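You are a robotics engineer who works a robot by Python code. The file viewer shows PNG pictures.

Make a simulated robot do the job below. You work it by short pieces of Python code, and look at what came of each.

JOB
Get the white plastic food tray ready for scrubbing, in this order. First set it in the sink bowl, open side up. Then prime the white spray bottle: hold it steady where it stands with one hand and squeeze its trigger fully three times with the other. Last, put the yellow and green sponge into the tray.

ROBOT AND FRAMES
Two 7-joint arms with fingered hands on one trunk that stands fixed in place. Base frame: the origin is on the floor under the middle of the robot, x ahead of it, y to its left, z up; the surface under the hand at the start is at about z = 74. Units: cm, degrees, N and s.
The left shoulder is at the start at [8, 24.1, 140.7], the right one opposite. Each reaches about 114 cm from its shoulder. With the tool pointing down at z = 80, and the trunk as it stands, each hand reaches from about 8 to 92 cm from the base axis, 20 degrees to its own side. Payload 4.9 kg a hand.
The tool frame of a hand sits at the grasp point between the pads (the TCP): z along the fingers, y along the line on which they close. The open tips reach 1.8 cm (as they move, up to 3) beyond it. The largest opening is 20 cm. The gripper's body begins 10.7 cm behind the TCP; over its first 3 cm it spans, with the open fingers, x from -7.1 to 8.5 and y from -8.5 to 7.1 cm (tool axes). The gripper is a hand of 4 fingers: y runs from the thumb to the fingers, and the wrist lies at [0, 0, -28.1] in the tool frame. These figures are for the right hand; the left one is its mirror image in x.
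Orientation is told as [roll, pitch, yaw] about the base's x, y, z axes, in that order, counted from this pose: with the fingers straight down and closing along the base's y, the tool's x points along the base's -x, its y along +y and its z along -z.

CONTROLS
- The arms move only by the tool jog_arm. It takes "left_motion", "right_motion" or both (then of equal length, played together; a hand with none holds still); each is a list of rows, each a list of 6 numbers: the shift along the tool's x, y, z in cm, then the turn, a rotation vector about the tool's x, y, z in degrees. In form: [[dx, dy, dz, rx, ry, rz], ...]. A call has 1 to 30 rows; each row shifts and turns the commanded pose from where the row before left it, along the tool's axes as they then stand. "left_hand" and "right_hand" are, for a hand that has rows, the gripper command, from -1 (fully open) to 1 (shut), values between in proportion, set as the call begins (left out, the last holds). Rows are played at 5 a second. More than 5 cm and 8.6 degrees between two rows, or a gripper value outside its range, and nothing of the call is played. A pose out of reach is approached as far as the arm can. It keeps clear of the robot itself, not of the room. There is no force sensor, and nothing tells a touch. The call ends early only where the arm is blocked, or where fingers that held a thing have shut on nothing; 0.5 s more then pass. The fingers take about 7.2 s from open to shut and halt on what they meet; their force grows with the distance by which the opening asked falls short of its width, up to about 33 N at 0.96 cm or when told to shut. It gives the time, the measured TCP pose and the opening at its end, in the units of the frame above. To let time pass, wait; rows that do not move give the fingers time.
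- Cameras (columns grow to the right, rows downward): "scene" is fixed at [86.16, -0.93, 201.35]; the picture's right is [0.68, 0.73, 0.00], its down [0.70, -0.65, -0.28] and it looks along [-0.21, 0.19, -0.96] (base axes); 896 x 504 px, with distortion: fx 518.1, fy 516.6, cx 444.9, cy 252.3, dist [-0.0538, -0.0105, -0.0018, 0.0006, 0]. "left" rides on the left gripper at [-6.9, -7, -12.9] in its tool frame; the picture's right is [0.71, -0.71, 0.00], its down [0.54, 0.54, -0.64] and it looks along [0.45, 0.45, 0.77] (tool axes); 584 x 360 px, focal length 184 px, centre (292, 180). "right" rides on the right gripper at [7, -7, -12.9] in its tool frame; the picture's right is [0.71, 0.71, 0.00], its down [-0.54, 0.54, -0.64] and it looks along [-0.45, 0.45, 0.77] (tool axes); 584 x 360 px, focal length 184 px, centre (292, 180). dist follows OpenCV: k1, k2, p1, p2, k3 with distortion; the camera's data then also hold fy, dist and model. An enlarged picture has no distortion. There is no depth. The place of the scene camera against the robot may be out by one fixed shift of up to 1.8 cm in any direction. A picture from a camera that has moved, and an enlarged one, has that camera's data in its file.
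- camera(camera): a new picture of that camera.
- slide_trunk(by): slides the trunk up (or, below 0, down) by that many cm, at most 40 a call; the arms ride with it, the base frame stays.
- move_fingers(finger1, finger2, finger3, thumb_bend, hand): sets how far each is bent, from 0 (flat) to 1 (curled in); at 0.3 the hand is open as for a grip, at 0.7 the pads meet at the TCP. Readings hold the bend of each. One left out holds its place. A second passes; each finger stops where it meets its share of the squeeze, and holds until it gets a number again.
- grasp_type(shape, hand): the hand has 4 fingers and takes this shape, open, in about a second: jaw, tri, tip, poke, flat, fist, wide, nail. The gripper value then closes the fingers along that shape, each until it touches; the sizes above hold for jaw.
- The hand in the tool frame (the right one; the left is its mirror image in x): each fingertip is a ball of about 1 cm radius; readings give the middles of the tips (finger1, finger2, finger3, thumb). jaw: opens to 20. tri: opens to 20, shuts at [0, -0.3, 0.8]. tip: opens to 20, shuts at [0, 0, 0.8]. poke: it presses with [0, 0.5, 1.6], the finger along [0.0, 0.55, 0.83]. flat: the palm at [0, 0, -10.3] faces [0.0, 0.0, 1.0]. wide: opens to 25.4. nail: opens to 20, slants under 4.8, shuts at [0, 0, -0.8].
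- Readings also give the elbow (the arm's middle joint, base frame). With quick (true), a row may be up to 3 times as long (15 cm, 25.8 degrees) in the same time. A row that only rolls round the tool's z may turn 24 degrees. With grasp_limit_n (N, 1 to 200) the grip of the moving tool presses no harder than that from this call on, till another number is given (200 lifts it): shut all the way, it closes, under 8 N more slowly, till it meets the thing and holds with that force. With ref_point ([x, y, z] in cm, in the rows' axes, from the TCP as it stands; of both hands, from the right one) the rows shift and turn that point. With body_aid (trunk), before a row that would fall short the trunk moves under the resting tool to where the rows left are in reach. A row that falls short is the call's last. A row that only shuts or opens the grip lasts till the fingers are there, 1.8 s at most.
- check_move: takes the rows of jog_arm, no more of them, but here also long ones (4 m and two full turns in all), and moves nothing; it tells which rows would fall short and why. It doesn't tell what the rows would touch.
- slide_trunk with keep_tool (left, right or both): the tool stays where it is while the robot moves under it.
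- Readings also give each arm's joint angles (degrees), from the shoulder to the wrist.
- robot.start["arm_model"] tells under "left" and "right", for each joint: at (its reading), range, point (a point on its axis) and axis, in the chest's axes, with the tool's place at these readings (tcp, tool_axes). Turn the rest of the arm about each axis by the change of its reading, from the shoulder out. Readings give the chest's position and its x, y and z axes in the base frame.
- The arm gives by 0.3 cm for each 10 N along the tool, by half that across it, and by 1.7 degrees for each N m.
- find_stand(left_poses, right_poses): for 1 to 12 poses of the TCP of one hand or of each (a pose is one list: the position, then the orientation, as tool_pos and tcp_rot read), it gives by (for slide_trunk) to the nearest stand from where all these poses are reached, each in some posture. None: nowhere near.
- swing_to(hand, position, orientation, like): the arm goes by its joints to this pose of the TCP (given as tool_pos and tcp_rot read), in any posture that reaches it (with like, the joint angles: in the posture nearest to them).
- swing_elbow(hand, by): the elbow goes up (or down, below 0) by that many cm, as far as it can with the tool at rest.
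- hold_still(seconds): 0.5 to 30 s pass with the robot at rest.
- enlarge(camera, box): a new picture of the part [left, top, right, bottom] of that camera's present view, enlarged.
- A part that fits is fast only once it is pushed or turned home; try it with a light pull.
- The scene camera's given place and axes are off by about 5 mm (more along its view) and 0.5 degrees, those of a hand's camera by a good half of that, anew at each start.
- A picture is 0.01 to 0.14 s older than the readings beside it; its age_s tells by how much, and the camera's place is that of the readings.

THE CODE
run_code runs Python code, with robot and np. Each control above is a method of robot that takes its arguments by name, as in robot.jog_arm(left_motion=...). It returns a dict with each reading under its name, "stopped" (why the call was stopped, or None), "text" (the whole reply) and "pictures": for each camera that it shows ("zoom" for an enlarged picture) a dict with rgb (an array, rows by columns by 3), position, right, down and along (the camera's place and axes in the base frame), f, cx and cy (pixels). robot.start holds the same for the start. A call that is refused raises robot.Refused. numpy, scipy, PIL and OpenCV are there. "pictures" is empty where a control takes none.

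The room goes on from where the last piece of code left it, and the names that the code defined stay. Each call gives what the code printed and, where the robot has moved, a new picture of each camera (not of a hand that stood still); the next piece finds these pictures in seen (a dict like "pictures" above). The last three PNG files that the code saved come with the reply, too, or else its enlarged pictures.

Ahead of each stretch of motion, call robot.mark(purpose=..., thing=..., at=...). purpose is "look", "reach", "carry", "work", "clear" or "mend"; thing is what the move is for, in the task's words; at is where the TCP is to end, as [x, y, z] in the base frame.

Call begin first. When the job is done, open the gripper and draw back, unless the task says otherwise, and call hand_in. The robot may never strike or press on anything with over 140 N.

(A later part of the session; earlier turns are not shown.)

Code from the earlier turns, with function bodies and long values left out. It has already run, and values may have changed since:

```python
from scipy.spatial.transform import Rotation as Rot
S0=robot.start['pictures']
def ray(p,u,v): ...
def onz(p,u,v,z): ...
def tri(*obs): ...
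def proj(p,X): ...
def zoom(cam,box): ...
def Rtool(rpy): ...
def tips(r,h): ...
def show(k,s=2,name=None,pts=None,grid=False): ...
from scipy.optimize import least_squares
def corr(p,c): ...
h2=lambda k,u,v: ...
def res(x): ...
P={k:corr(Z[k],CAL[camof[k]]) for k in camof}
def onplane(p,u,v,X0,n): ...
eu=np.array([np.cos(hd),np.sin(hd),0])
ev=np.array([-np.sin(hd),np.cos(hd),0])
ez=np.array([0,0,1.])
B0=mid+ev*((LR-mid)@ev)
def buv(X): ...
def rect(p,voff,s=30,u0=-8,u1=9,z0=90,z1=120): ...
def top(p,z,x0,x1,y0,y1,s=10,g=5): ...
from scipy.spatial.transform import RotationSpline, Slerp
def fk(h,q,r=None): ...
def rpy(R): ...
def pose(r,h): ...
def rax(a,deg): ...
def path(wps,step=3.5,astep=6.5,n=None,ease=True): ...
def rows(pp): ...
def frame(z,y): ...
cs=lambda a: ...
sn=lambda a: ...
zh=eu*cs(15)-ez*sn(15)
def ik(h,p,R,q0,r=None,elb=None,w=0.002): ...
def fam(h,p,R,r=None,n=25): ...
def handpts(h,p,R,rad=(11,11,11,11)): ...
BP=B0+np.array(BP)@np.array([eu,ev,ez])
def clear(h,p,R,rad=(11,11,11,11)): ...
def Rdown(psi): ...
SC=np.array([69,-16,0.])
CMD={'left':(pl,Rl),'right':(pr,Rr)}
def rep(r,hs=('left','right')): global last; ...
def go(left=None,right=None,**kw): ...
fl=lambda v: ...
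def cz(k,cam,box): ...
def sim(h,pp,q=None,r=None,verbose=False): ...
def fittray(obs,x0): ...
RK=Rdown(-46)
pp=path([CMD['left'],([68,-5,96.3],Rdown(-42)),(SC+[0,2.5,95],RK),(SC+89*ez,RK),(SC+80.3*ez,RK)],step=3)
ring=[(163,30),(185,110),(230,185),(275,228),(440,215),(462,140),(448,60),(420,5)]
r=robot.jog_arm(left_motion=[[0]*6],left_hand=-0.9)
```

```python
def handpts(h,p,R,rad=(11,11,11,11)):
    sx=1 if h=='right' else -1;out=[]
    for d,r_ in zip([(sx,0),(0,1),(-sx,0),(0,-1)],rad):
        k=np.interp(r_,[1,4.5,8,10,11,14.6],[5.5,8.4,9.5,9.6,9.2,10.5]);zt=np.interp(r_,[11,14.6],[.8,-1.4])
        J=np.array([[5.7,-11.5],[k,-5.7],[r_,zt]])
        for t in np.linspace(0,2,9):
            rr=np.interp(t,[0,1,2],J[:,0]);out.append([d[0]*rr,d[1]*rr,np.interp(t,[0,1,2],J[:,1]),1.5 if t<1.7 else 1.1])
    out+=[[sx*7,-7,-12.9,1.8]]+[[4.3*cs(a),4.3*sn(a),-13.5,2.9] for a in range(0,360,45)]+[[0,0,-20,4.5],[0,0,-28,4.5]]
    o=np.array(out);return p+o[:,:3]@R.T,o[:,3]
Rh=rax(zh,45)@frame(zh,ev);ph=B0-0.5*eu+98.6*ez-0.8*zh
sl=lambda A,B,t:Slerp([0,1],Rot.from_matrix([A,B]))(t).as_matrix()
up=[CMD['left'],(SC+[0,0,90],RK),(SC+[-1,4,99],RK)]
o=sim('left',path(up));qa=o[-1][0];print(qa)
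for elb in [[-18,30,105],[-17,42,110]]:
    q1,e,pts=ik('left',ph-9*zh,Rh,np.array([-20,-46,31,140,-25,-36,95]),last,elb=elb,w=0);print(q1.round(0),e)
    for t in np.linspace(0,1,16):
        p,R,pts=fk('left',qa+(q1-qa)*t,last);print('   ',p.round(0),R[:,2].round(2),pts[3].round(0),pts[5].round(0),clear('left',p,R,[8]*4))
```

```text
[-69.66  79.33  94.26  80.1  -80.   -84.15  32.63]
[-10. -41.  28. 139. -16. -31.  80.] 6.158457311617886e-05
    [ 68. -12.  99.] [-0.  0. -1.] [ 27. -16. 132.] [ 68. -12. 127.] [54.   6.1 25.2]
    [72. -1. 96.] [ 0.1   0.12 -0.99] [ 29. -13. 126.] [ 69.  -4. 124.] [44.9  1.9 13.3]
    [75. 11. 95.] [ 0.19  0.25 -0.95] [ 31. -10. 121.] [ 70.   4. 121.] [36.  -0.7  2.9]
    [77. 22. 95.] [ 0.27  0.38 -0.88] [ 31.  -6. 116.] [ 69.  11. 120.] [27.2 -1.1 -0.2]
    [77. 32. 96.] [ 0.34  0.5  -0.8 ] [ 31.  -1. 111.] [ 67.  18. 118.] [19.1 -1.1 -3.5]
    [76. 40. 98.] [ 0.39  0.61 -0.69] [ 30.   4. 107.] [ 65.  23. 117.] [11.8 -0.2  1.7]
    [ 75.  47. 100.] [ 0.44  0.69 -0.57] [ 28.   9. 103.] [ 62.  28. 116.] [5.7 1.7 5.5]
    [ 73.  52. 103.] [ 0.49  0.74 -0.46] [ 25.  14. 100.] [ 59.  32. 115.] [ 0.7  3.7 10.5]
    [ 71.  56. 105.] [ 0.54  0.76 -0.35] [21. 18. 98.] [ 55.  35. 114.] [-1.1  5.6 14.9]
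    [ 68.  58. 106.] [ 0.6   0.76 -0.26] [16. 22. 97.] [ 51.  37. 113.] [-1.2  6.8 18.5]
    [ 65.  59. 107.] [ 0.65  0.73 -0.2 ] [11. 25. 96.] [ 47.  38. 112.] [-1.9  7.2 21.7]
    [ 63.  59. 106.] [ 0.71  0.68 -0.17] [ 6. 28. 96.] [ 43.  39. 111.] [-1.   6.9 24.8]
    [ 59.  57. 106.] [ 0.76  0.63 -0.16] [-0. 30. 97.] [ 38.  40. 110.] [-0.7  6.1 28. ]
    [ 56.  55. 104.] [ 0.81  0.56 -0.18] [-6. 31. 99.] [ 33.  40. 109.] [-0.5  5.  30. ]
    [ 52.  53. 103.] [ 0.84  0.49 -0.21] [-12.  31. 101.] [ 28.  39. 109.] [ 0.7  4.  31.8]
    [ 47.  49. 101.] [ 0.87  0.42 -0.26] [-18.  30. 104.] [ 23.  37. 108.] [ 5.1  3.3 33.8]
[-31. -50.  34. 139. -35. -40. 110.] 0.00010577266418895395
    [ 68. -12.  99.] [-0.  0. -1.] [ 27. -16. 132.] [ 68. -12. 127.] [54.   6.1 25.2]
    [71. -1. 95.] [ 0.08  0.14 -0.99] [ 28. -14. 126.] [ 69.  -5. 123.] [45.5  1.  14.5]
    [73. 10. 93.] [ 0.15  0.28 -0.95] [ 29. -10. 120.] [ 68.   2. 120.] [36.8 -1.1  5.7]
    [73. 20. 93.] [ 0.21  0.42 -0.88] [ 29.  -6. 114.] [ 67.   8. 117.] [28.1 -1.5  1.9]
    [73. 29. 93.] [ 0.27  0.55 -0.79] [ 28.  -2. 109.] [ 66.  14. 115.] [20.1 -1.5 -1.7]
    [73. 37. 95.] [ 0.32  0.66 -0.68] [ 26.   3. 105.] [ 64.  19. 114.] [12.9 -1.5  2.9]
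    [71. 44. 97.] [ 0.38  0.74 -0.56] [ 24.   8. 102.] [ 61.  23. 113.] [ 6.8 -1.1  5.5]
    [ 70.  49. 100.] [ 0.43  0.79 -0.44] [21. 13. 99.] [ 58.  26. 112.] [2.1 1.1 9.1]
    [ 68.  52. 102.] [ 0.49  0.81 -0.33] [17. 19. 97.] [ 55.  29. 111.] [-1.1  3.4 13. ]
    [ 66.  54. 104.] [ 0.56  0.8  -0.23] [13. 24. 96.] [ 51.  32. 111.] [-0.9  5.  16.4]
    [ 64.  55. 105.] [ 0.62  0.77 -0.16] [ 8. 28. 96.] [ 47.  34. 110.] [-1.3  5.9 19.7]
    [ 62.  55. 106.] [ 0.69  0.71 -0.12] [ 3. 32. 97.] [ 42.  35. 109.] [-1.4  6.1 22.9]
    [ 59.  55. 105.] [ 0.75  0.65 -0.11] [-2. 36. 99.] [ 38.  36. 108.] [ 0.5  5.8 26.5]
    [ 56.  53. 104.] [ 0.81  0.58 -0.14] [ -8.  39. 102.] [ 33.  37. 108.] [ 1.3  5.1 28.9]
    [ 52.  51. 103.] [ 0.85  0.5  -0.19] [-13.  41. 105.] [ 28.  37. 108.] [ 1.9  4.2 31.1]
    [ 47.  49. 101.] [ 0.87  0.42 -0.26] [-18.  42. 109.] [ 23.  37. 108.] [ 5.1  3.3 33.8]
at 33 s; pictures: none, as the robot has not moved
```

```python
pre=ph-9*zh
cands={'a':[([60,12,103],sl(RK,Rh,.4)),([48,34,103],sl(RK,Rh,.9))],
'b':[([62,12,110],sl(RK,Rh,.8)),([50,32,108],sl(RK,Rh,1))],
'c':[([58,12,102],sl(RK,Rh,.1)),([44,36,102],sl(RK,Rh,.4))]}
for k,m in cands.items():
    W_=[(np.array(p,float),R) for p,R in up+m+[(pre,Rh),(ph,Rh)]]
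    pp=path(W_,n=30,ease=False);print(k,robot.check_move(left_motion=rows(pp))['text'].split('\n')[0]);print([tuple(int(a) for a in o[2][3]) for o in sim('left',pp)[::3]])
for za in [102,106]:
  upz=[CMD['left'],(SC+[0,0,90],RK),(SC+[-3,5,za],RK)]
  qa=sim('left',path(upz))[-1][0]
  for pm,t,elb in [([55,22,106],.55,[0,45,105]),([47,34,104],.8,[-10,45,105])]:
    q1,e,pts=ik('left',np.array(pm),sl(RK,Rh,t),np.array([0,-20,0,130,0,-70,60]),last,elb=elb,w=0.001);print(za,pm,q1.round(0),e)
    for t in np.linspace(0,1,9):
        p,R,pts=fk('left',qa+(q1-qa)*t,last);print('   ',p.round(0),R[:,2].round(2),pts[3].round(0),pts[5].round(0),clear('left',p,R,[8]*4))
```

```text
a left hand would fall short: row 19, 20, 21, 22, 23, 24 (row 19: joint 4 at its end (1 is at the shoulder); short by 0.9 cm and 1.0 degrees; another posture of the arm reaches the last pose; with body_aid the robot looks for a place from which the rows are in reach)
[(30, -10, 122), (28, -13, 127), (27, -16, 131), (22, -17, 131), (17, -18, 127), (11, -16, 120), (1, -12, 114), (0, -11, 113), (24, -10, 116), (26, -2, 109)]
b left hand would fall short: row 21, 22, 23, 24 (row 21: joint 4 at its end (1 is at the shoulder); short by 1.9 cm and 1.0 degrees; another posture of the arm reaches the last pose; with body_aid the robot looks for a place from which the rows are in reach)
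[(30, -10, 122), (28, -14, 128), (26, -16, 132), (17, -18, 130), (9, -17, 123), (2, -12, 115), (0, -15, 119), (0, -13, 116), (15, -11, 113), (21, -2, 107)]
c left hand would fall short: row 19, 20, 21, 22, 23, 24, 25, 26, 27 (row 19: joint 4 at its end (1 is at the shoulder); short by 2.8 cm and 3.0 degrees; another posture of the arm reaches the last pose; with body_aid the robot looks for a place from which the rows are in reach)
[(30, -10, 122), (28, -14, 128), (26, -16, 132), (24, -17, 131), (23, -16, 129), (24, -15, 126), (27, -12, 121), (31, -4, 114), (30, -5, 114), (32, -1, 112)]
102 [55, 22, 106] [ -24.   -1.    9.  146.  -22. -107.   58.] 0.0037310098760071305
    [ 66. -11. 102.] [-0.  0. -1.] [ 25. -17. 133.] [ 66. -11. 130.] [53.1  9.1 24.9]
    [ 71.   3. 103.] [ 0.13  0.11 -0.99] [ 29. -14. 126.] [ 68.   0. 131.] [41.8  9.  10.5]
    [ 73.  15. 106.] [ 0.25  0.23 -0.94] [ 31.  -9. 120.] [ 66.   8. 133.] [32.8 10.9  3.4]
    [ 74.  23. 110.] [ 0.36  0.34 -0.87] [ 32.  -3. 113.] [ 64.  13. 134.] [26.2 13.7 -1. ]
    [ 73.  28. 113.] [ 0.46  0.42 -0.78] [ 31.   3. 108.] [ 60.  16. 135.] [22.  15.9  0.7]
    [ 70.  29. 114.] [ 0.55  0.44 -0.71] [ 28.   9. 103.] [ 55.  17. 134.] [19.8 16.7  3.9]
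    [ 67.  28. 113.] [ 0.61  0.41 -0.68] [ 24.  15. 100.] [ 50.  17. 132.] [18.8 15.5  6.7]
    [ 62.  26. 110.] [ 0.64  0.34 -0.69] [18. 20. 97.] [ 44.  16. 129.] [19.  12.6 11.4]
    [ 55.  22. 106.] [ 0.63  0.22 -0.75] [11. 23. 96.] [ 37.  16. 127.] [21.3  9.1 19.3]
102 [47, 34, 104] [-53. -43.  28. 147. -35. -74. 102.] 3.8635311735801827
    [ 66. -11. 102.] [-0.  0. -1.] [ 25. -17. 133.] [ 66. -11. 130.] [53.1  9.1 24.9]
    [69.  5. 98.] [ 0.12  0.23 -0.97] [ 26. -13. 122.] [ 65.  -2. 125.] [40.4  3.  11.4]
    [70. 18. 98.] [ 0.24  0.44 -0.86] [ 25.  -7. 113.] [ 63.   6. 122.] [28.5  1.4  5.1]
    [ 70.  28. 101.] [ 0.36  0.6  -0.71] [ 23.   1. 105.] [ 60.  11. 121.] [19.7  3.   2.4]
    [ 68.  34. 104.] [ 0.49  0.69 -0.54] [19. 11. 99.] [ 55.  15. 119.] [13.6  5.7  5.5]
    [ 66.  36. 106.] [ 0.61  0.68 -0.4 ] [13. 21. 96.] [ 49.  17. 117.] [10.1  7.7  9.4]
    [ 62.  36. 106.] [ 0.72  0.61 -0.32] [ 7. 31. 96.] [ 42.  19. 115.] [ 8.4  7.8 13.2]
    [ 57.  35. 104.] [ 0.8   0.5  -0.34] [-0. 40. 99.] [ 34.  21. 114.] [ 8.6  6.  18.4]
    [ 49.  34. 101.] [ 0.82  0.37 -0.44] [ -7.  47. 105.] [ 26.  24. 114.] [ 9.9  3.3 25.9]
106 [55, 22, 106] [ -24.   -1.    9.  146.  -22. -107.   58.] 0.0037310098760071305
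    [ 66. -11. 106.] [-0.  0. -1.] [ 25. -18. 136.] [ 66. -11. 134.] [53.6 13.1 24.9]
    [ 71.   3. 107.] [ 0.13  0.11 -0.99] [ 29. -14. 128.] [ 67.  -0. 134.] [42.7 12.4 11.1]
    [ 73.  14. 109.] [ 0.25  0.23 -0.94] [ 31.  -9. 121.] [ 66.   8. 135.] [33.9 13.7  3.8]
    [ 74.  22. 112.] [ 0.37  0.34 -0.87] [ 32.  -4. 115.] [ 63.  13. 136.] [27.3 15.8  0.1]
    [ 72.  27. 114.] [ 0.47  0.41 -0.78] [ 31.   2. 109.] [ 59.  15. 136.] [22.7 17.5  2. ]
    [ 70.  29. 115.] [ 0.55  0.44 -0.71] [ 29.   9. 104.] [ 55.  16. 135.] [20.5 17.8  4.6]
    [ 67.  28. 114.] [ 0.61  0.41 -0.68] [ 24.  14. 100.] [ 50.  16. 132.] [19.4 16.1  7. ]
    [ 62.  26. 110.] [ 0.64  0.34 -0.69] [18. 19. 97.] [ 44.  16. 130.] [19.3 12.9 11.5]
    [ 55.  22. 106.] [ 0.63  0.22 -0.75] [11. 23. 96.] [ 37.  16. 127.] [21.3  9.1 19.3]
106 [47, 34, 104] [-53. -43.  28. 147. -35. -74. 102.] 3.8635311735801827
    [ 66. -11. 106.] [-0.  0. -1.] [ 25. -18. 136.] [ 66. -11. 134.] [53.6 13.1 24.9]
    [ 69.   4. 101.] [ 0.12  0.22 -0.97] [ 26. -14. 124.] [ 65.  -2. 128.] [41.3  6.4 12. ]
    [ 70.  17. 101.] [ 0.24  0.44 -0.87] [ 25.  -8. 114.] [ 63.   5. 125.] [29.6  4.   6.1]
    [ 70.  27. 103.] [ 0.36  0.6  -0.72] [ 23.   0. 105.] [ 59.  10. 123.] [21.   4.7  2.3]
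    [ 68.  33. 105.] [ 0.49  0.68 -0.54] [19. 10. 99.] [ 55.  14. 120.] [14.8  6.8  5.2]
    [ 66.  35. 107.] [ 0.61  0.68 -0.4 ] [14. 20. 96.] [ 49.  16. 118.] [11.1  8.4  9.1]
    [ 62.  36. 107.] [ 0.72  0.61 -0.32] [ 7. 30. 96.] [ 42.  19. 116.] [ 9.1  8.2 13. ]
    [ 57.  35. 104.] [ 0.8   0.5  -0.34] [ 0. 39. 99.] [ 34.  21. 114.] [ 8.9  6.1 18.3]
    [ 49.  34. 101.] [ 0.82  0.37 -0.44] [ -7.  47. 105.] [ 26.  24. 114.] [ 9.9  3.3 25.9]
at 33 s; pictures: scene
```

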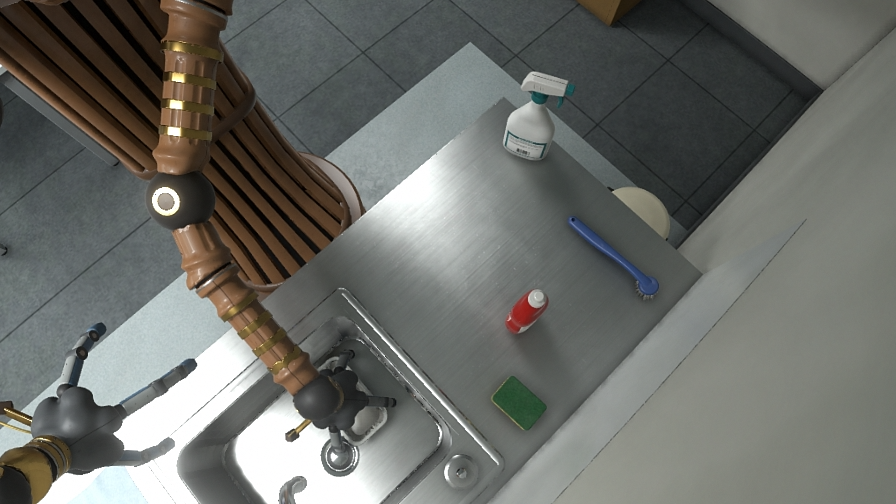

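```python
def Rlook(head,dip,roll=45):
    z=np.array([cs(head)*cs(dip),sn(head)*cs(dip),-sn(dip)]);return rax(z,roll)@frame(z,[-sn(head),cs(head),0])
print(np.abs(Rlook(26,15)-Rh).max(),np.abs(Rlook(-1,90)-RK).max())
W1=[CMD['left'],(SC+[0,0,90],RK),(SC+[0,5,100],Rlook(3,80))]
W2=[(np.array([66,12,103.]),Rlook(20,45)),(np.array([56,33,102.]),Rlook(28,20)),(ph-8.5*zh-1.5*ev,Rh)]
qa=sim('left',path(W1))[-1][0]
for nm,(p,R),q,Wp in [('sink',CMD['left'],last['left_joint angles'],W1+W2),('above',W1[-1],qa,W1[-1:]+W2)]:
    q=np.array(q,float)
    for i in range(14):
        e0=fk('left',q,last)[2][3];q,e,pts=ik('left',p,R,q,last,elb=e0-[0,0,8],w=0)
    print(nm,q.round(0),pts[3].round(0))
    pp=path(Wp);o=sim('left',pp,q=q)
    for (p,R),(q,e,pts) in list(zip(pp[1:],o))[1::2]:print('  ',p.round(0),q.round(0),round(e,1),pts[3].round(0),clear('left',p,R,[8]*4))
pp=path(W1+W2+[(ph,Rh)],n=30);print(robot.check_move(left_motion=rows(pp))['text'])
```

```text
0.0 1.1102230246251565e-16
sink [-33.  39.   1.  51.  -0. -90.  77.] [ 34.   7. 109.]
   [ 69. -16.  80.] [-33.  39.   1.  57.  -0. -96.  77.] 0.0 [ 34.   7. 109.] [58.1 -1.5 28.7]
   [ 69. -16.  87.] [ -33.   40.    1.   64.   -0. -104.   77.] 0.0 [ 34.   6. 109.] [58.  -1.5 28.8]
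   [ 69. -16.  93.] [ -33.   41.    1.   71.   -1. -111.   77.] 0.0 [ 35.   6. 109.] [57.6 -0.  28.3]
   [ 69. -13.  99.] [ -42.   39.   15.   83.  -14. -115.   70.] 0.1 [ 32.   4. 109.] [55.   5.  25.6]
   [ 69.  -7. 101.] [ -43.   33.   16.   98.  -20. -114.   69.] 0.0 [ 29.   6. 105.] [50.   6.7 20.8]
   [ 68.  -1. 102.] [ -42.   25.   16.  109.  -24. -110.   70.] 0.0 [ 26.   9. 102.] [44.5  6.8 16.5]
   [ 67.   5. 103.] [ -41.   18.   15.  118.  -28. -104.   71.] 0.0 [22. 13. 99.] [39.   6.7 12.9]
   [ 66.  12. 103.] [-40.  10.  16. 125. -31. -97.  74.] 0.0 [17. 17. 97.] [32.9  6.4 11.8]
   [ 64.  18. 103.] [-39.   1.  17. 130. -34. -88.  77.] 0.0 [12. 22. 96.] [26.8  5.8 12.2]
   [ 61.  23. 103.] [-39.  -9.  17. 134. -39. -80.  83.] 0.0 [ 6. 27. 96.] [20.9  5.1 13. ]
   [ 58.  29. 102.] [-37. -19.  18. 137. -42. -71.  91.] 0.0 [ 0. 31. 97.] [15.   4.6 16.2]
   [ 55.  34. 102.] [-35. -28.  21. 139. -42. -63.  96.] 0.0 [-6. 35. 99.] [ 9.3  4.2 20. ]
   [ 53.  40. 102.] [-32. -36.  25. 140. -39. -53. 100.] 0.0 [-11.  38. 102.] [ 4.4  3.8 24.6]
   [ 50.  46. 101.] [-30. -44.  30. 139. -36. -44. 104.] 0.0 [-16.  40. 106.] [ 2.8  3.3 29.7]
   [ 48.  48. 101.] [-29. -47.  33. 139. -34. -40. 105.] 0.0 [-17.  40. 108.] [ 3.8  3.2 32.2]
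above [ -44.   38.   18.   88.  -18. -115.   68.] [ 31.   3. 108.]
   [ 69.  -7. 101.] [ -44.   33.   18.   97.  -21. -114.   68.] 0.0 [ 29.   5. 105.] [50.1  6.3 20.8]
   [ 68.  -1. 102.] [ -43.   26.   17.  108.  -25. -110.   69.] 0.0 [ 26.   9. 102.] [45.   6.5 16.6]
   [ 67.   5. 103.] [ -43.   19.   17.  117.  -28. -105.   71.] 0.0 [ 22.  12. 100.] [39.7  6.6 13.2]
   [ 66.  11. 103.] [-42.  11.  18. 124. -31. -98.  73.] 0.0 [18. 16. 98.] [34.   6.4 11.8]
   [ 65.  16. 103.] [-41.   3.  18. 129. -34. -90.  76.] 0.0 [13. 21. 96.] [28.1  5.9 12.5]
   [ 62.  22. 103.] [-40.  -7.  19. 133. -37. -82.  82.] 0.0 [ 8. 26. 96.] [22.5  5.3 12.5]
   [ 59.  27. 102.] [-39. -16.  19. 136. -41. -74.  89.] 0.0 [ 2. 30. 97.] [16.8  4.8 15.1]
   [ 56.  32. 102.] [-37. -25.  21. 138. -42. -66.  95.] 0.0 [-3. 34. 99.] [11.3  4.4 18.5]
   [ 54.  38. 102.] [-35. -33.  24. 140. -40. -58.  99.] 0.0 [ -9.  37. 101.] [ 6.2  4.  22.6]
   [ 51.  43. 101.] [-32. -41.  28. 140. -38. -49. 104.] 0.0 [-13.  39. 104.] [ 2.9  3.5 27.3]
   [ 49.  47. 101.] [-31. -46.  32. 139. -35. -42. 106.] 0.0 [-17.  41. 107.] [ 3.4  3.2 31.5]
every row is in reach
left fingertips at the last pose, as now bent (base frame): [[60.6, 47.5, 105.7], [54.1, 60.9, 105.7], [50.6, 59.1, 91.4], [57.1, 45.8, 91.4]]
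at 33 s; pictures: scene
```

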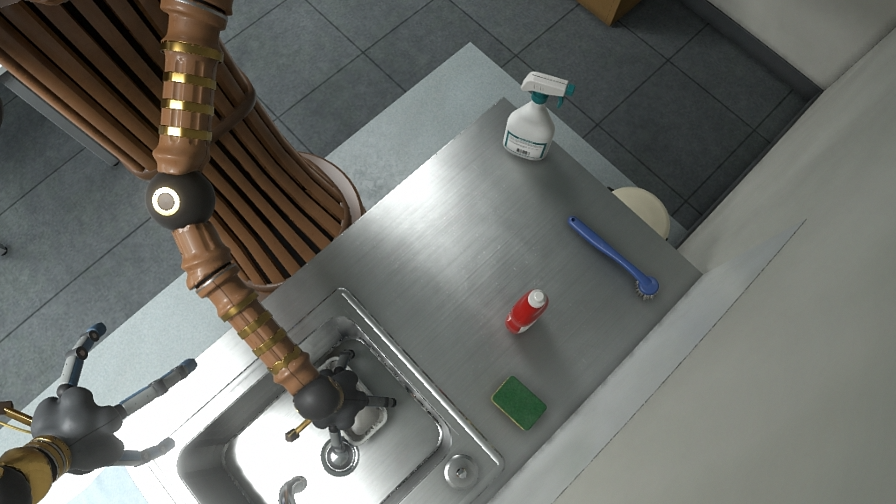

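```python
import os
print(sorted(os.listdir('.')))
E=[[12,22,96],[0,31,97],[-11,38,102],[-17,40,108],[-25,40,108],[-17,50,108]]
show(S0['left'],2,'chk',E)
for e in E:print(proj(S0['scene'],e),proj(S0['left'],e))
```

```text
['.link', '.mark', '.new', '.shown', 'body_l.png', 'body_r.png', 'body_s.png', 'head_l.png', 'head_r.png', 'la.png', 'lf.png', 'now.json', 'pics', 'printed.txt', 'rect.png', 'rect2.png', 'rf.png', 'sk.png', 'sp_s.png', 't10.png', 't2.png', 't3.png', 't3s.png', 't4.png', 't4s.png', 't5.png', 't5s.png', 't6.png', 't7.png', 't7s.png', 't8.png', 't9.png', 'tap_r.png', 'top.png', 'tray_r.png', 'tt.png']
[301.09  95.72] [464.27 158.07]
[298.91  40.61] [442.65 204.37]
[288.76 -16.35] [440.24 244.88]
[273.34 -54.35] [452.2  273.27]
[253.88 -71.91] [460.   281.04]
[306.7  -76.39] [418.28 282.81]
at 33 s; pictures: chk.png
```

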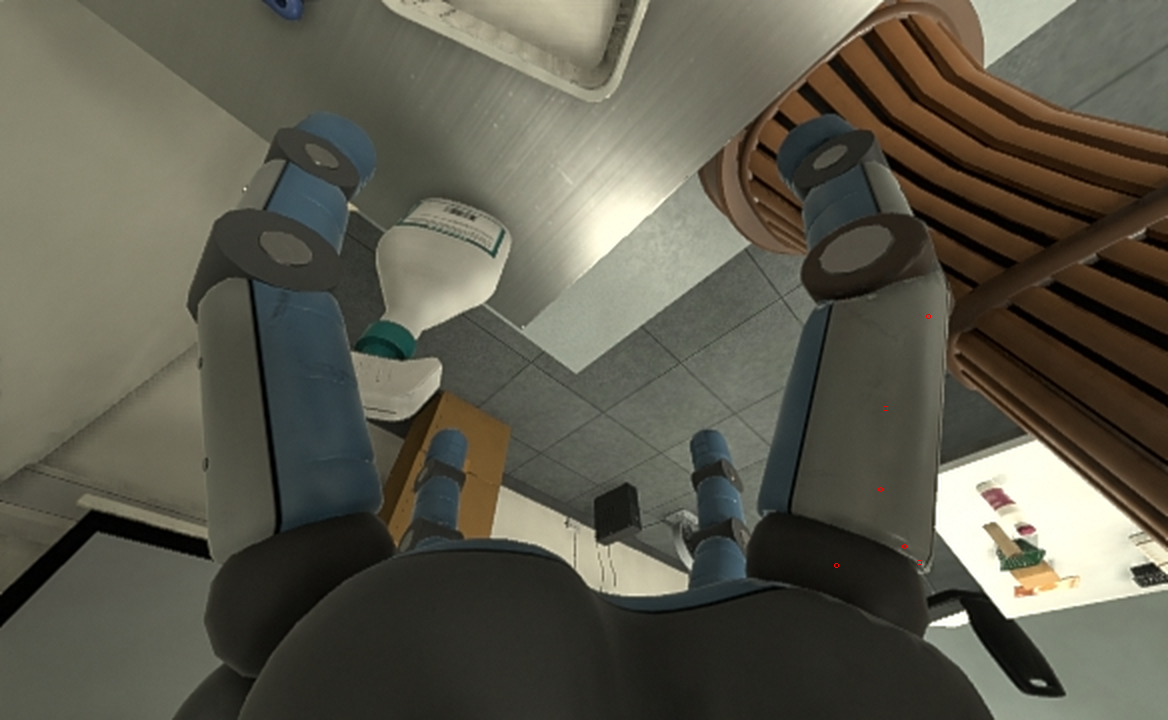

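```python
robot.mark(purpose='reach',thing='white spray bottle',at=fl(ph))
r=robot.swing_elbow(hand='left',by=-13);rep(r,['left'])
W1=[CMD['left'],(SC+[.1,.3,82],RK),(SC+[1,.5,92],Rlook(0,82)),(SC+[1,7,100.5],Rlook(5,70))]
W2=[(np.array([66,12,102.]),Rlook(20,42)),(np.array([54.5,33,102.]),Rlook(27,19)),(ph-9*zh-2*ev,Rh)]
pp=path(W1+W2,step=3.8);print(len(pp));o=sim('left',pp)
for (p,R),(q,e,pts) in list(zip(pp[1:],o)):print('  ',p.round(0),q.round(0),round(e,1),pts[3].round(0),clear('left',p,R,[8]*4),clear('left',p,R,[10.5]*4))
print(robot.check_move(left_motion=rows(pp))['text'])
```

```text
t 35.6 stopped None chest [0.58, -0.36, 140.57]
left [69.15, -15.87, 76.61] [-0.1, 0.1, -45.8] open 18.99 [0.32, 0.32, 0.32, 0.32] 
  tips [[-10.45, 0.02, 0.81], [0.02, 10.45, 0.79], [10.55, -0.01, 0.78], [-0.02, -10.58, 0.87]] 
  q [-41.1, 39.4, 16.9, 52.5, -10.5, -90.4, 72.0] elb [32.46, 4.42, 108.64]
29
   [ 69. -16.  78.] [-41.  40.  17.  53. -11. -91.  71.] 0.0 [ 33.   4. 109.] [58.2 -2.6 28.5] [58.3 -2.6 28.1]
   [ 69. -16.  81.] [-41.  40.  17.  57. -11. -96.  71.] 0.0 [ 33.   4. 109.] [57.9 -1.5 28.5] [57.9 -1.5 28.1]
   [ 69. -16.  84.] [ -42.   40.   17.   62.  -11. -100.   71.] 0.0 [ 32.   4. 109.] [57.7 -1.5 28.5] [57.6 -1.5 28. ]
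   [ 70. -16.  87.] [ -42.   39.   16.   67.  -12. -102.   71.] 0.0 [ 32.   4. 109.] [57.7 -1.5 28.4] [57.4 -1.5 27.9]
   [ 70. -16.  91.] [ -43.   39.   15.   73.  -13. -104.   71.] 0.0 [ 31.   4. 108.] [57.7 -1.1 28.2] [57.4 -1.1 27.6]
   [ 70. -15.  94.] [ -43.   38.   14.   79.  -15. -106.   71.] 0.0 [ 31.   4. 108.] [57.2  0.2 27.8] [56.9 -0.2 27. ]
   [ 70. -13.  97.] [ -43.   36.   14.   85.  -16. -108.   71.] 0.0 [ 30.   4. 107.] [55.7  2.8 26.2] [55.5  2.4 25.3]
   [ 70. -11.  99.] [ -43.   35.   13.   91.  -18. -110.   71.] 0.0 [ 30.   5. 106.] [53.7  4.9 24.1] [53.4  4.4 23. ]
   [ 70.  -8. 101.] [ -42.   31.   13.   98.  -20. -109.   71.] 0.0 [ 28.   7. 105.] [50.9  5.8 21.5] [50.6  5.1 19.9]
   [ 70.  -5. 101.] [ -41.   27.   13.  104.  -22. -107.   71.] 0.0 [ 27.   9. 103.] [48.   5.8 18.9] [47.6  5.  16.8]
   [ 69.  -1. 101.] [ -41.   23.   13.  109.  -25. -105.   72.] 0.0 [ 25.  10. 101.] [45.1  5.7 16.5] [44.6  4.8 14.2]
   [ 69.   2. 102.] [ -40.   19.   13.  113.  -27. -102.   73.] 0.0 [ 23.  12. 100.] [42.1  5.6 14.3] [41.5  4.6 12.1]
   [ 68.   5. 102.] [ -40.   15.   13.  118.  -29. -100.   74.] 0.0 [21. 14. 99.] [39.2  5.5 12.8] [38.3  4.4 10.8]
   [ 67.   8. 102.] [-39.  11.  13. 121. -31. -96.  75.] 0.0 [18. 16. 98.] [36.   5.4 11.9] [35.1  4.1 10.5]
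   [ 66.  12. 102.] [-39.   7.  13. 124. -33. -93.  77.] 0.0 [16. 19. 97.] [32.6  5.2 12. ] [31.7  3.9 11. ]
   [ 65.  15. 102.] [-38.   2.  14. 127. -34. -89.  78.] 0.0 [13. 21. 96.] [29.3  5.  12.9] [28.3  3.6 12.5]
   [ 64.  18. 102.] [-38.  -3.  14. 130. -36. -84.  80.] 0.0 [10. 23. 96.] [26.1  4.8 12.8] [25.   3.3 12.2]
   [ 62.  21. 102.] [-38.  -8.  15. 133. -39. -80.  83.] 0.0 [ 7. 26. 96.] [23.1  4.6 13.2] [21.7  3.1 12.3]
   [ 60.  24. 102.] [-37. -13.  15. 135. -41. -76.  87.] 0.0 [ 4. 28. 96.] [20.   4.5 14.5] [18.6  2.9 13.3]
   [ 58.  27. 102.] [-37. -18.  15. 137. -43. -72.  90.] 0.0 [ 0. 31. 97.] [17.   4.4 16.3] [15.6  2.7 14.9]
   [ 56.  29. 102.] [-36. -23.  16. 138. -44. -68.  94.] 0.0 [-3. 33. 98.] [14.   4.3 18.2] [12.8  2.7 16.8]
   [ 55.  32. 102.] [-34. -28.  17. 139. -44. -64.  96.] 0.0 [-6. 35. 99.] [11.2  4.3 20.2] [10.   2.6 18.7]
   [ 53.  35. 102.] [-33. -32.  20. 140. -43. -59.  98.] 0.0 [ -9.  36. 101.] [ 8.4  4.2 22.3] [ 7.5  2.5 20.7]
   [ 52.  38. 102.] [-32. -36.  22. 141. -41. -55. 101.] 0.0 [-11.  38. 102.] [ 5.9  4.1 24.6] [ 5.3  2.4 23. ]
   [ 51.  42. 102.] [-30. -40.  25. 141. -40. -50. 103.] 0.0 [-14.  39. 104.] [ 4.1  3.8 27. ] [ 4.1  2.1 25.4]
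   [ 49.  45. 101.] [-30. -44.  28. 140. -38. -45. 104.] 0.0 [-16.  40. 106.] [ 3.4  3.5 29.6] [ 4.2  1.9 27.9]
   [ 48.  47. 101.] [-29. -46.  31. 140. -36. -42. 105.] 0.0 [-17.  40. 107.] [ 3.7  3.4 31.3] [ 4.9  1.7 29.6]
   [ 48.  48. 101.] [-29. -47.  32. 139. -35. -41. 106.] 0.0 [-18.  41. 108.] [ 4.   3.3 32.1] [ 5.4  1.7 30.4]
every row is in reach
left fingertips at the last pose, as now bent (base frame): [[53.7, 42.0, 108.0], [47.2, 55.3, 108.1], [43.7, 53.5, 93.7], [50.2, 40.2, 93.8]]
at 36 s; pictures: scene
```

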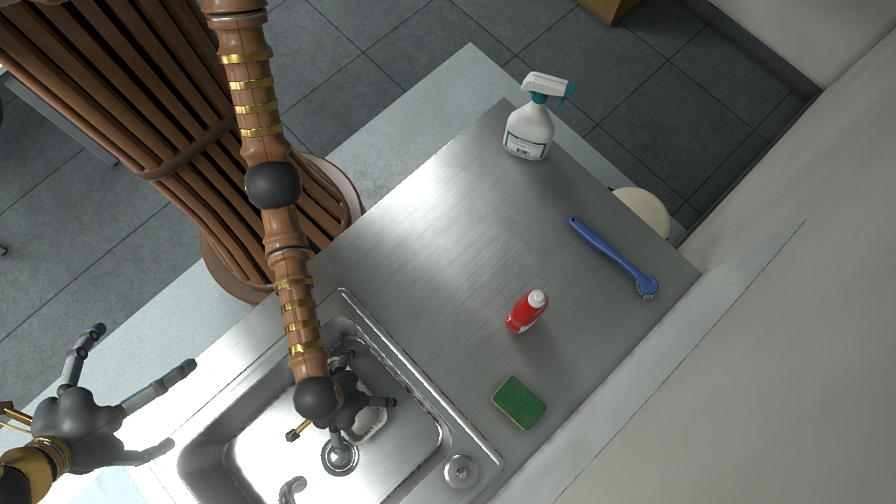

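```python
W2[-1]=(ph-9.5*zh-.3*ev,Rh)
pp=path(W1+W2,step=3.8);print(len(pp),np.min([clear('left',p,R,[10.5]*4) for p,R in pp[8:]],axis=0))
c=robot.check_move(left_motion=rows(pp));print(c['text'])
if c['text'].startswith('every row'): r=go(pp)
```

```text
29 [ 4.3  1.8 10.5]
every row is in reach
left fingertips at the last pose, as now bent (base frame): [[52.5, 43.3, 108.2], [46.0, 56.6, 108.2], [42.5, 54.8, 93.9], [49.0, 41.5, 93.9]]
t 42.4 stopped None chest [0.31, -0.13, 140.63]
left [46.82, 48.71, 101.48] [68.8, -43.3, -49.2] open 18.99 [0.32, 0.32, 0.32, 0.32] 
  tips [[-10.45, 0.02, 0.81], [0.02, 10.45, 0.79], [10.55, -0.01, 0.78], [-0.02, -10.58, 0.87]] 
  q [-26.7, -49.1, 32.1, 140.5, -33.2, -38.6, 105.3] elb [-19.18, 40.23, 108.65]
at 42 s; pictures: scene, left
```

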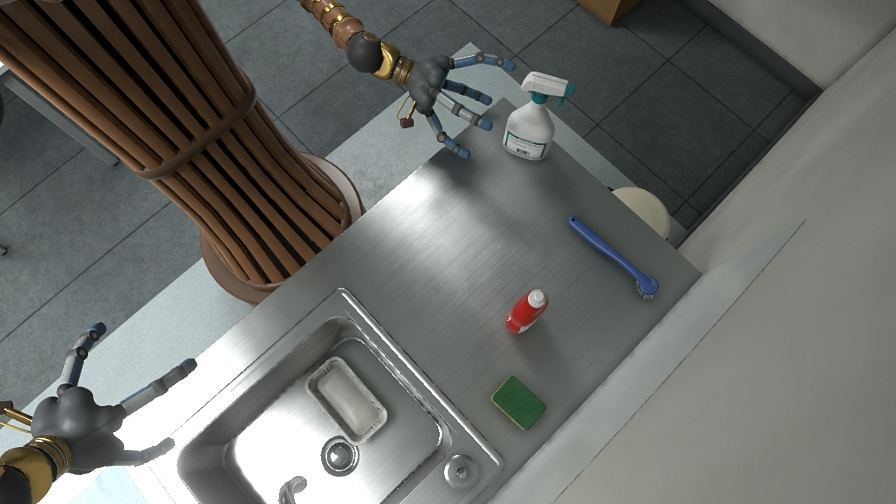

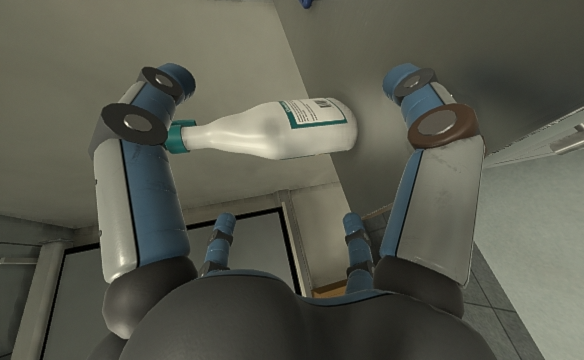

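```python
cz('b3','left',[140,60,400,200]);cz('b3s','scene',[470,55,600,168]);cz('tk','scene',[290,345,410,460])
show('b3',pts=BP[::3]);show('b3s',pts=BP[::3]);show('tk')
```

```text
at 42 s; pictures: b3.png, b3s.png, tk.png
```

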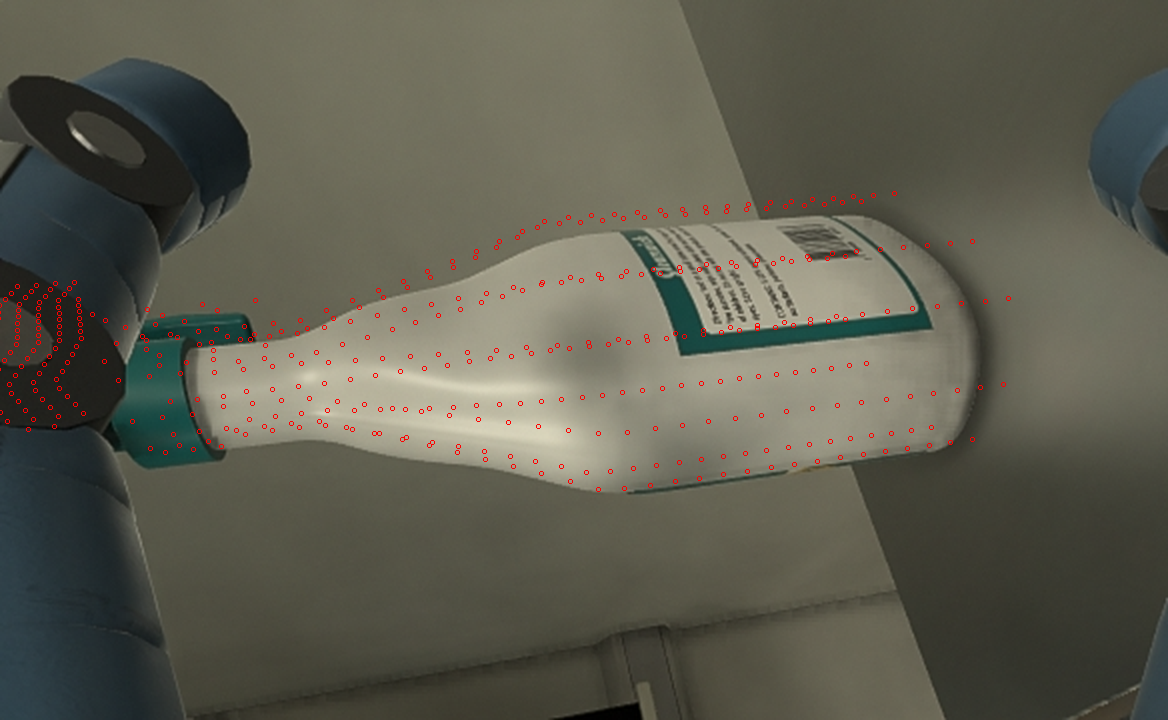

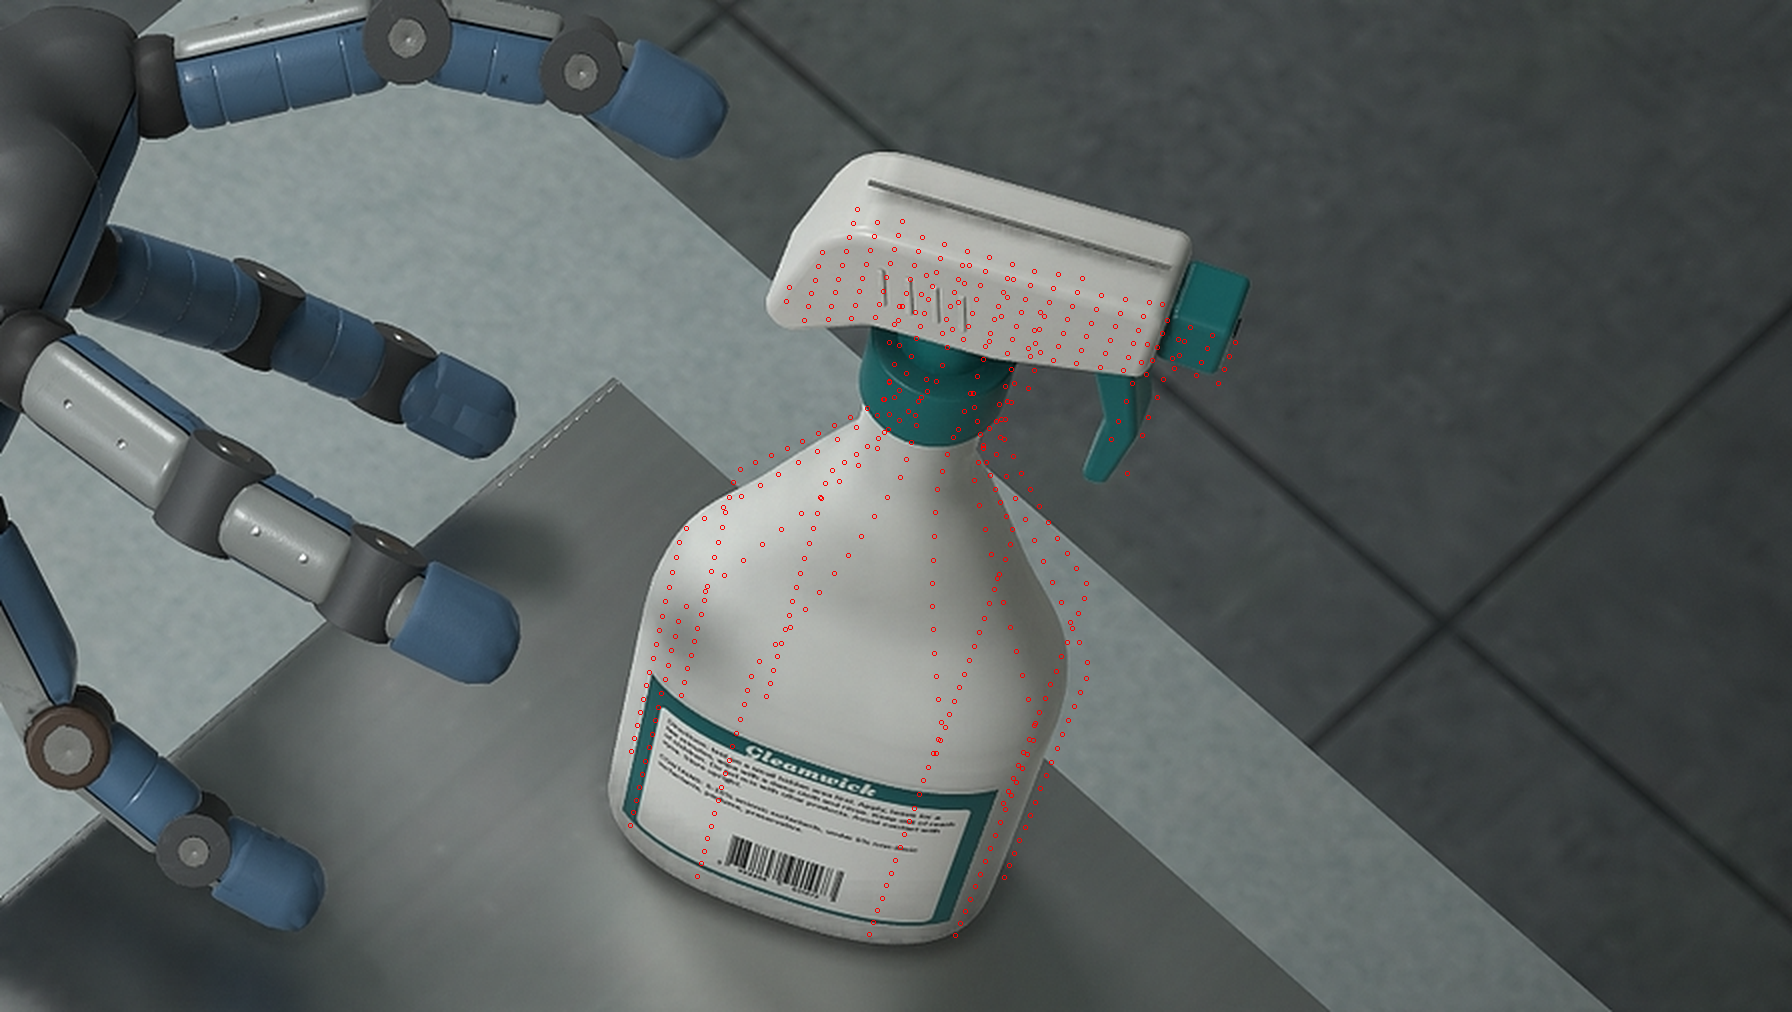

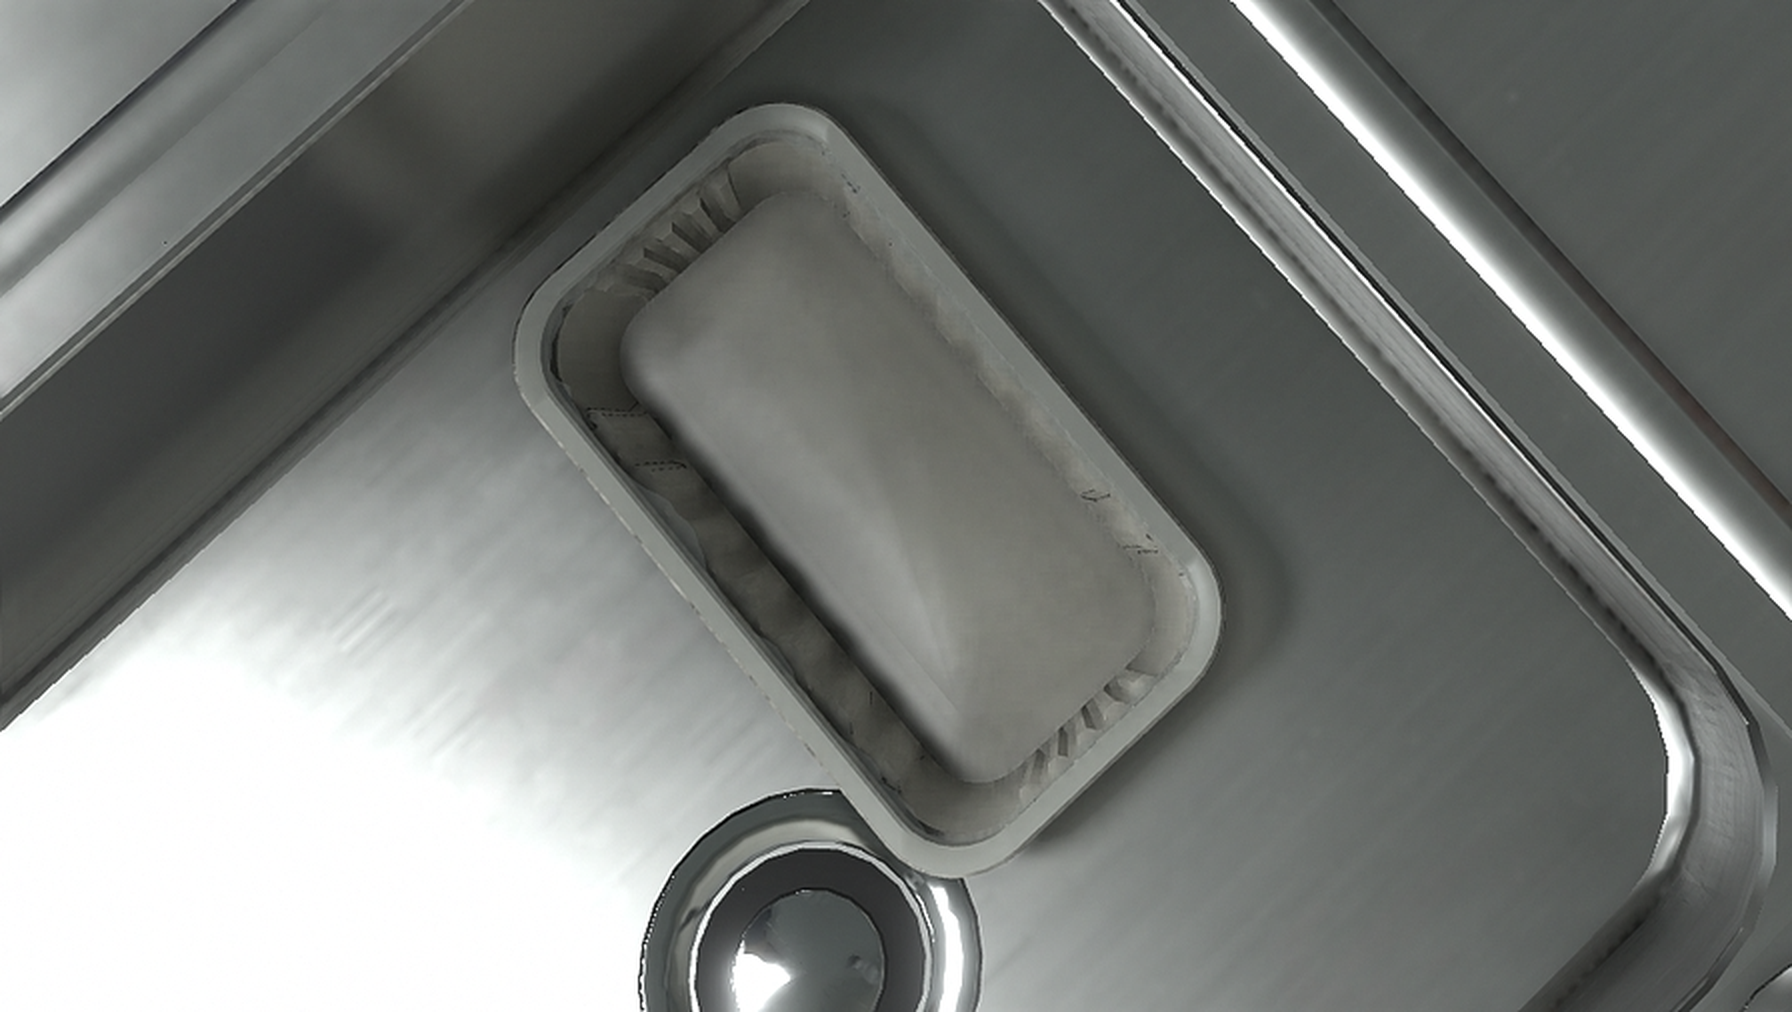

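```python
Rh=Rlook(26,20);zh=Rh[:,2];ph=B0-0.3*eu+0.1*ev+97.9*ez-0.8*zh
robot.mark(purpose='reach',thing='white spray bottle',at=fl(ph))
CMD['left']=pose(last,'left')
pp=path([CMD['left'],(ph-4*zh+.3*ez,Rlook(26,19)),(ph,Rh)],n=9)
for i,(p,R) in enumerate(pp):print(buv(p),clear('left',p,R,[max(7.8,10.5-i*.27)]*4))
r=go(pp,left_hand=-0.36)
cz('b4','left',[90,30,490,280]);cz('b4s','scene',[470,55,600,168]);show('b4');show('b4s')
```

```text
[-10.56  -0.41 101.48] [ 6.9  2.  32. ]
[ -9.95  -0.33 101.35] [ 6.3  2.  31.9]
[ -8.81  -0.2  101.08] [ 5.5  2.  31.5]
[ -7.47  -0.07 100.71] [ 4.6  1.8 31.1]
[ -6.14   0.03 100.29] [ 3.8  1.6 30.7]
[-4.81  0.1  99.84] [ 3.1  1.4 30.4]
[-3.51  0.13 99.34] [ 2.6  1.  30.1]
[-2.24  0.13 98.76] [ 2.2  0.7 29.8]
[-1.43  0.11 98.36] [ 1.8  0.4 29.7]
[-1.05  0.1  98.17] [ 1.6  0.4 29.8]
t 44.6 stopped None chest [0.42, -0.09, 140.7]
left [55.22, 53.44, 97.95] [62.7, -41.4, -45.2] open 13.62 [0.43, 0.43, 0.43, 0.43] 
  tips [[-7.68, 0.05, 0.9], [0.04, 7.75, 0.84], [7.76, -0.04, 0.88], [-0.02, -7.85, 0.84]] 
  q [-43.5, -42.0, 48.6, 129.9, -19.2, -43.5, 98.3] elb [-10.18, 45.51, 105.48]
at 45 s; pictures: scene, left, b4.png, b4s.png
```

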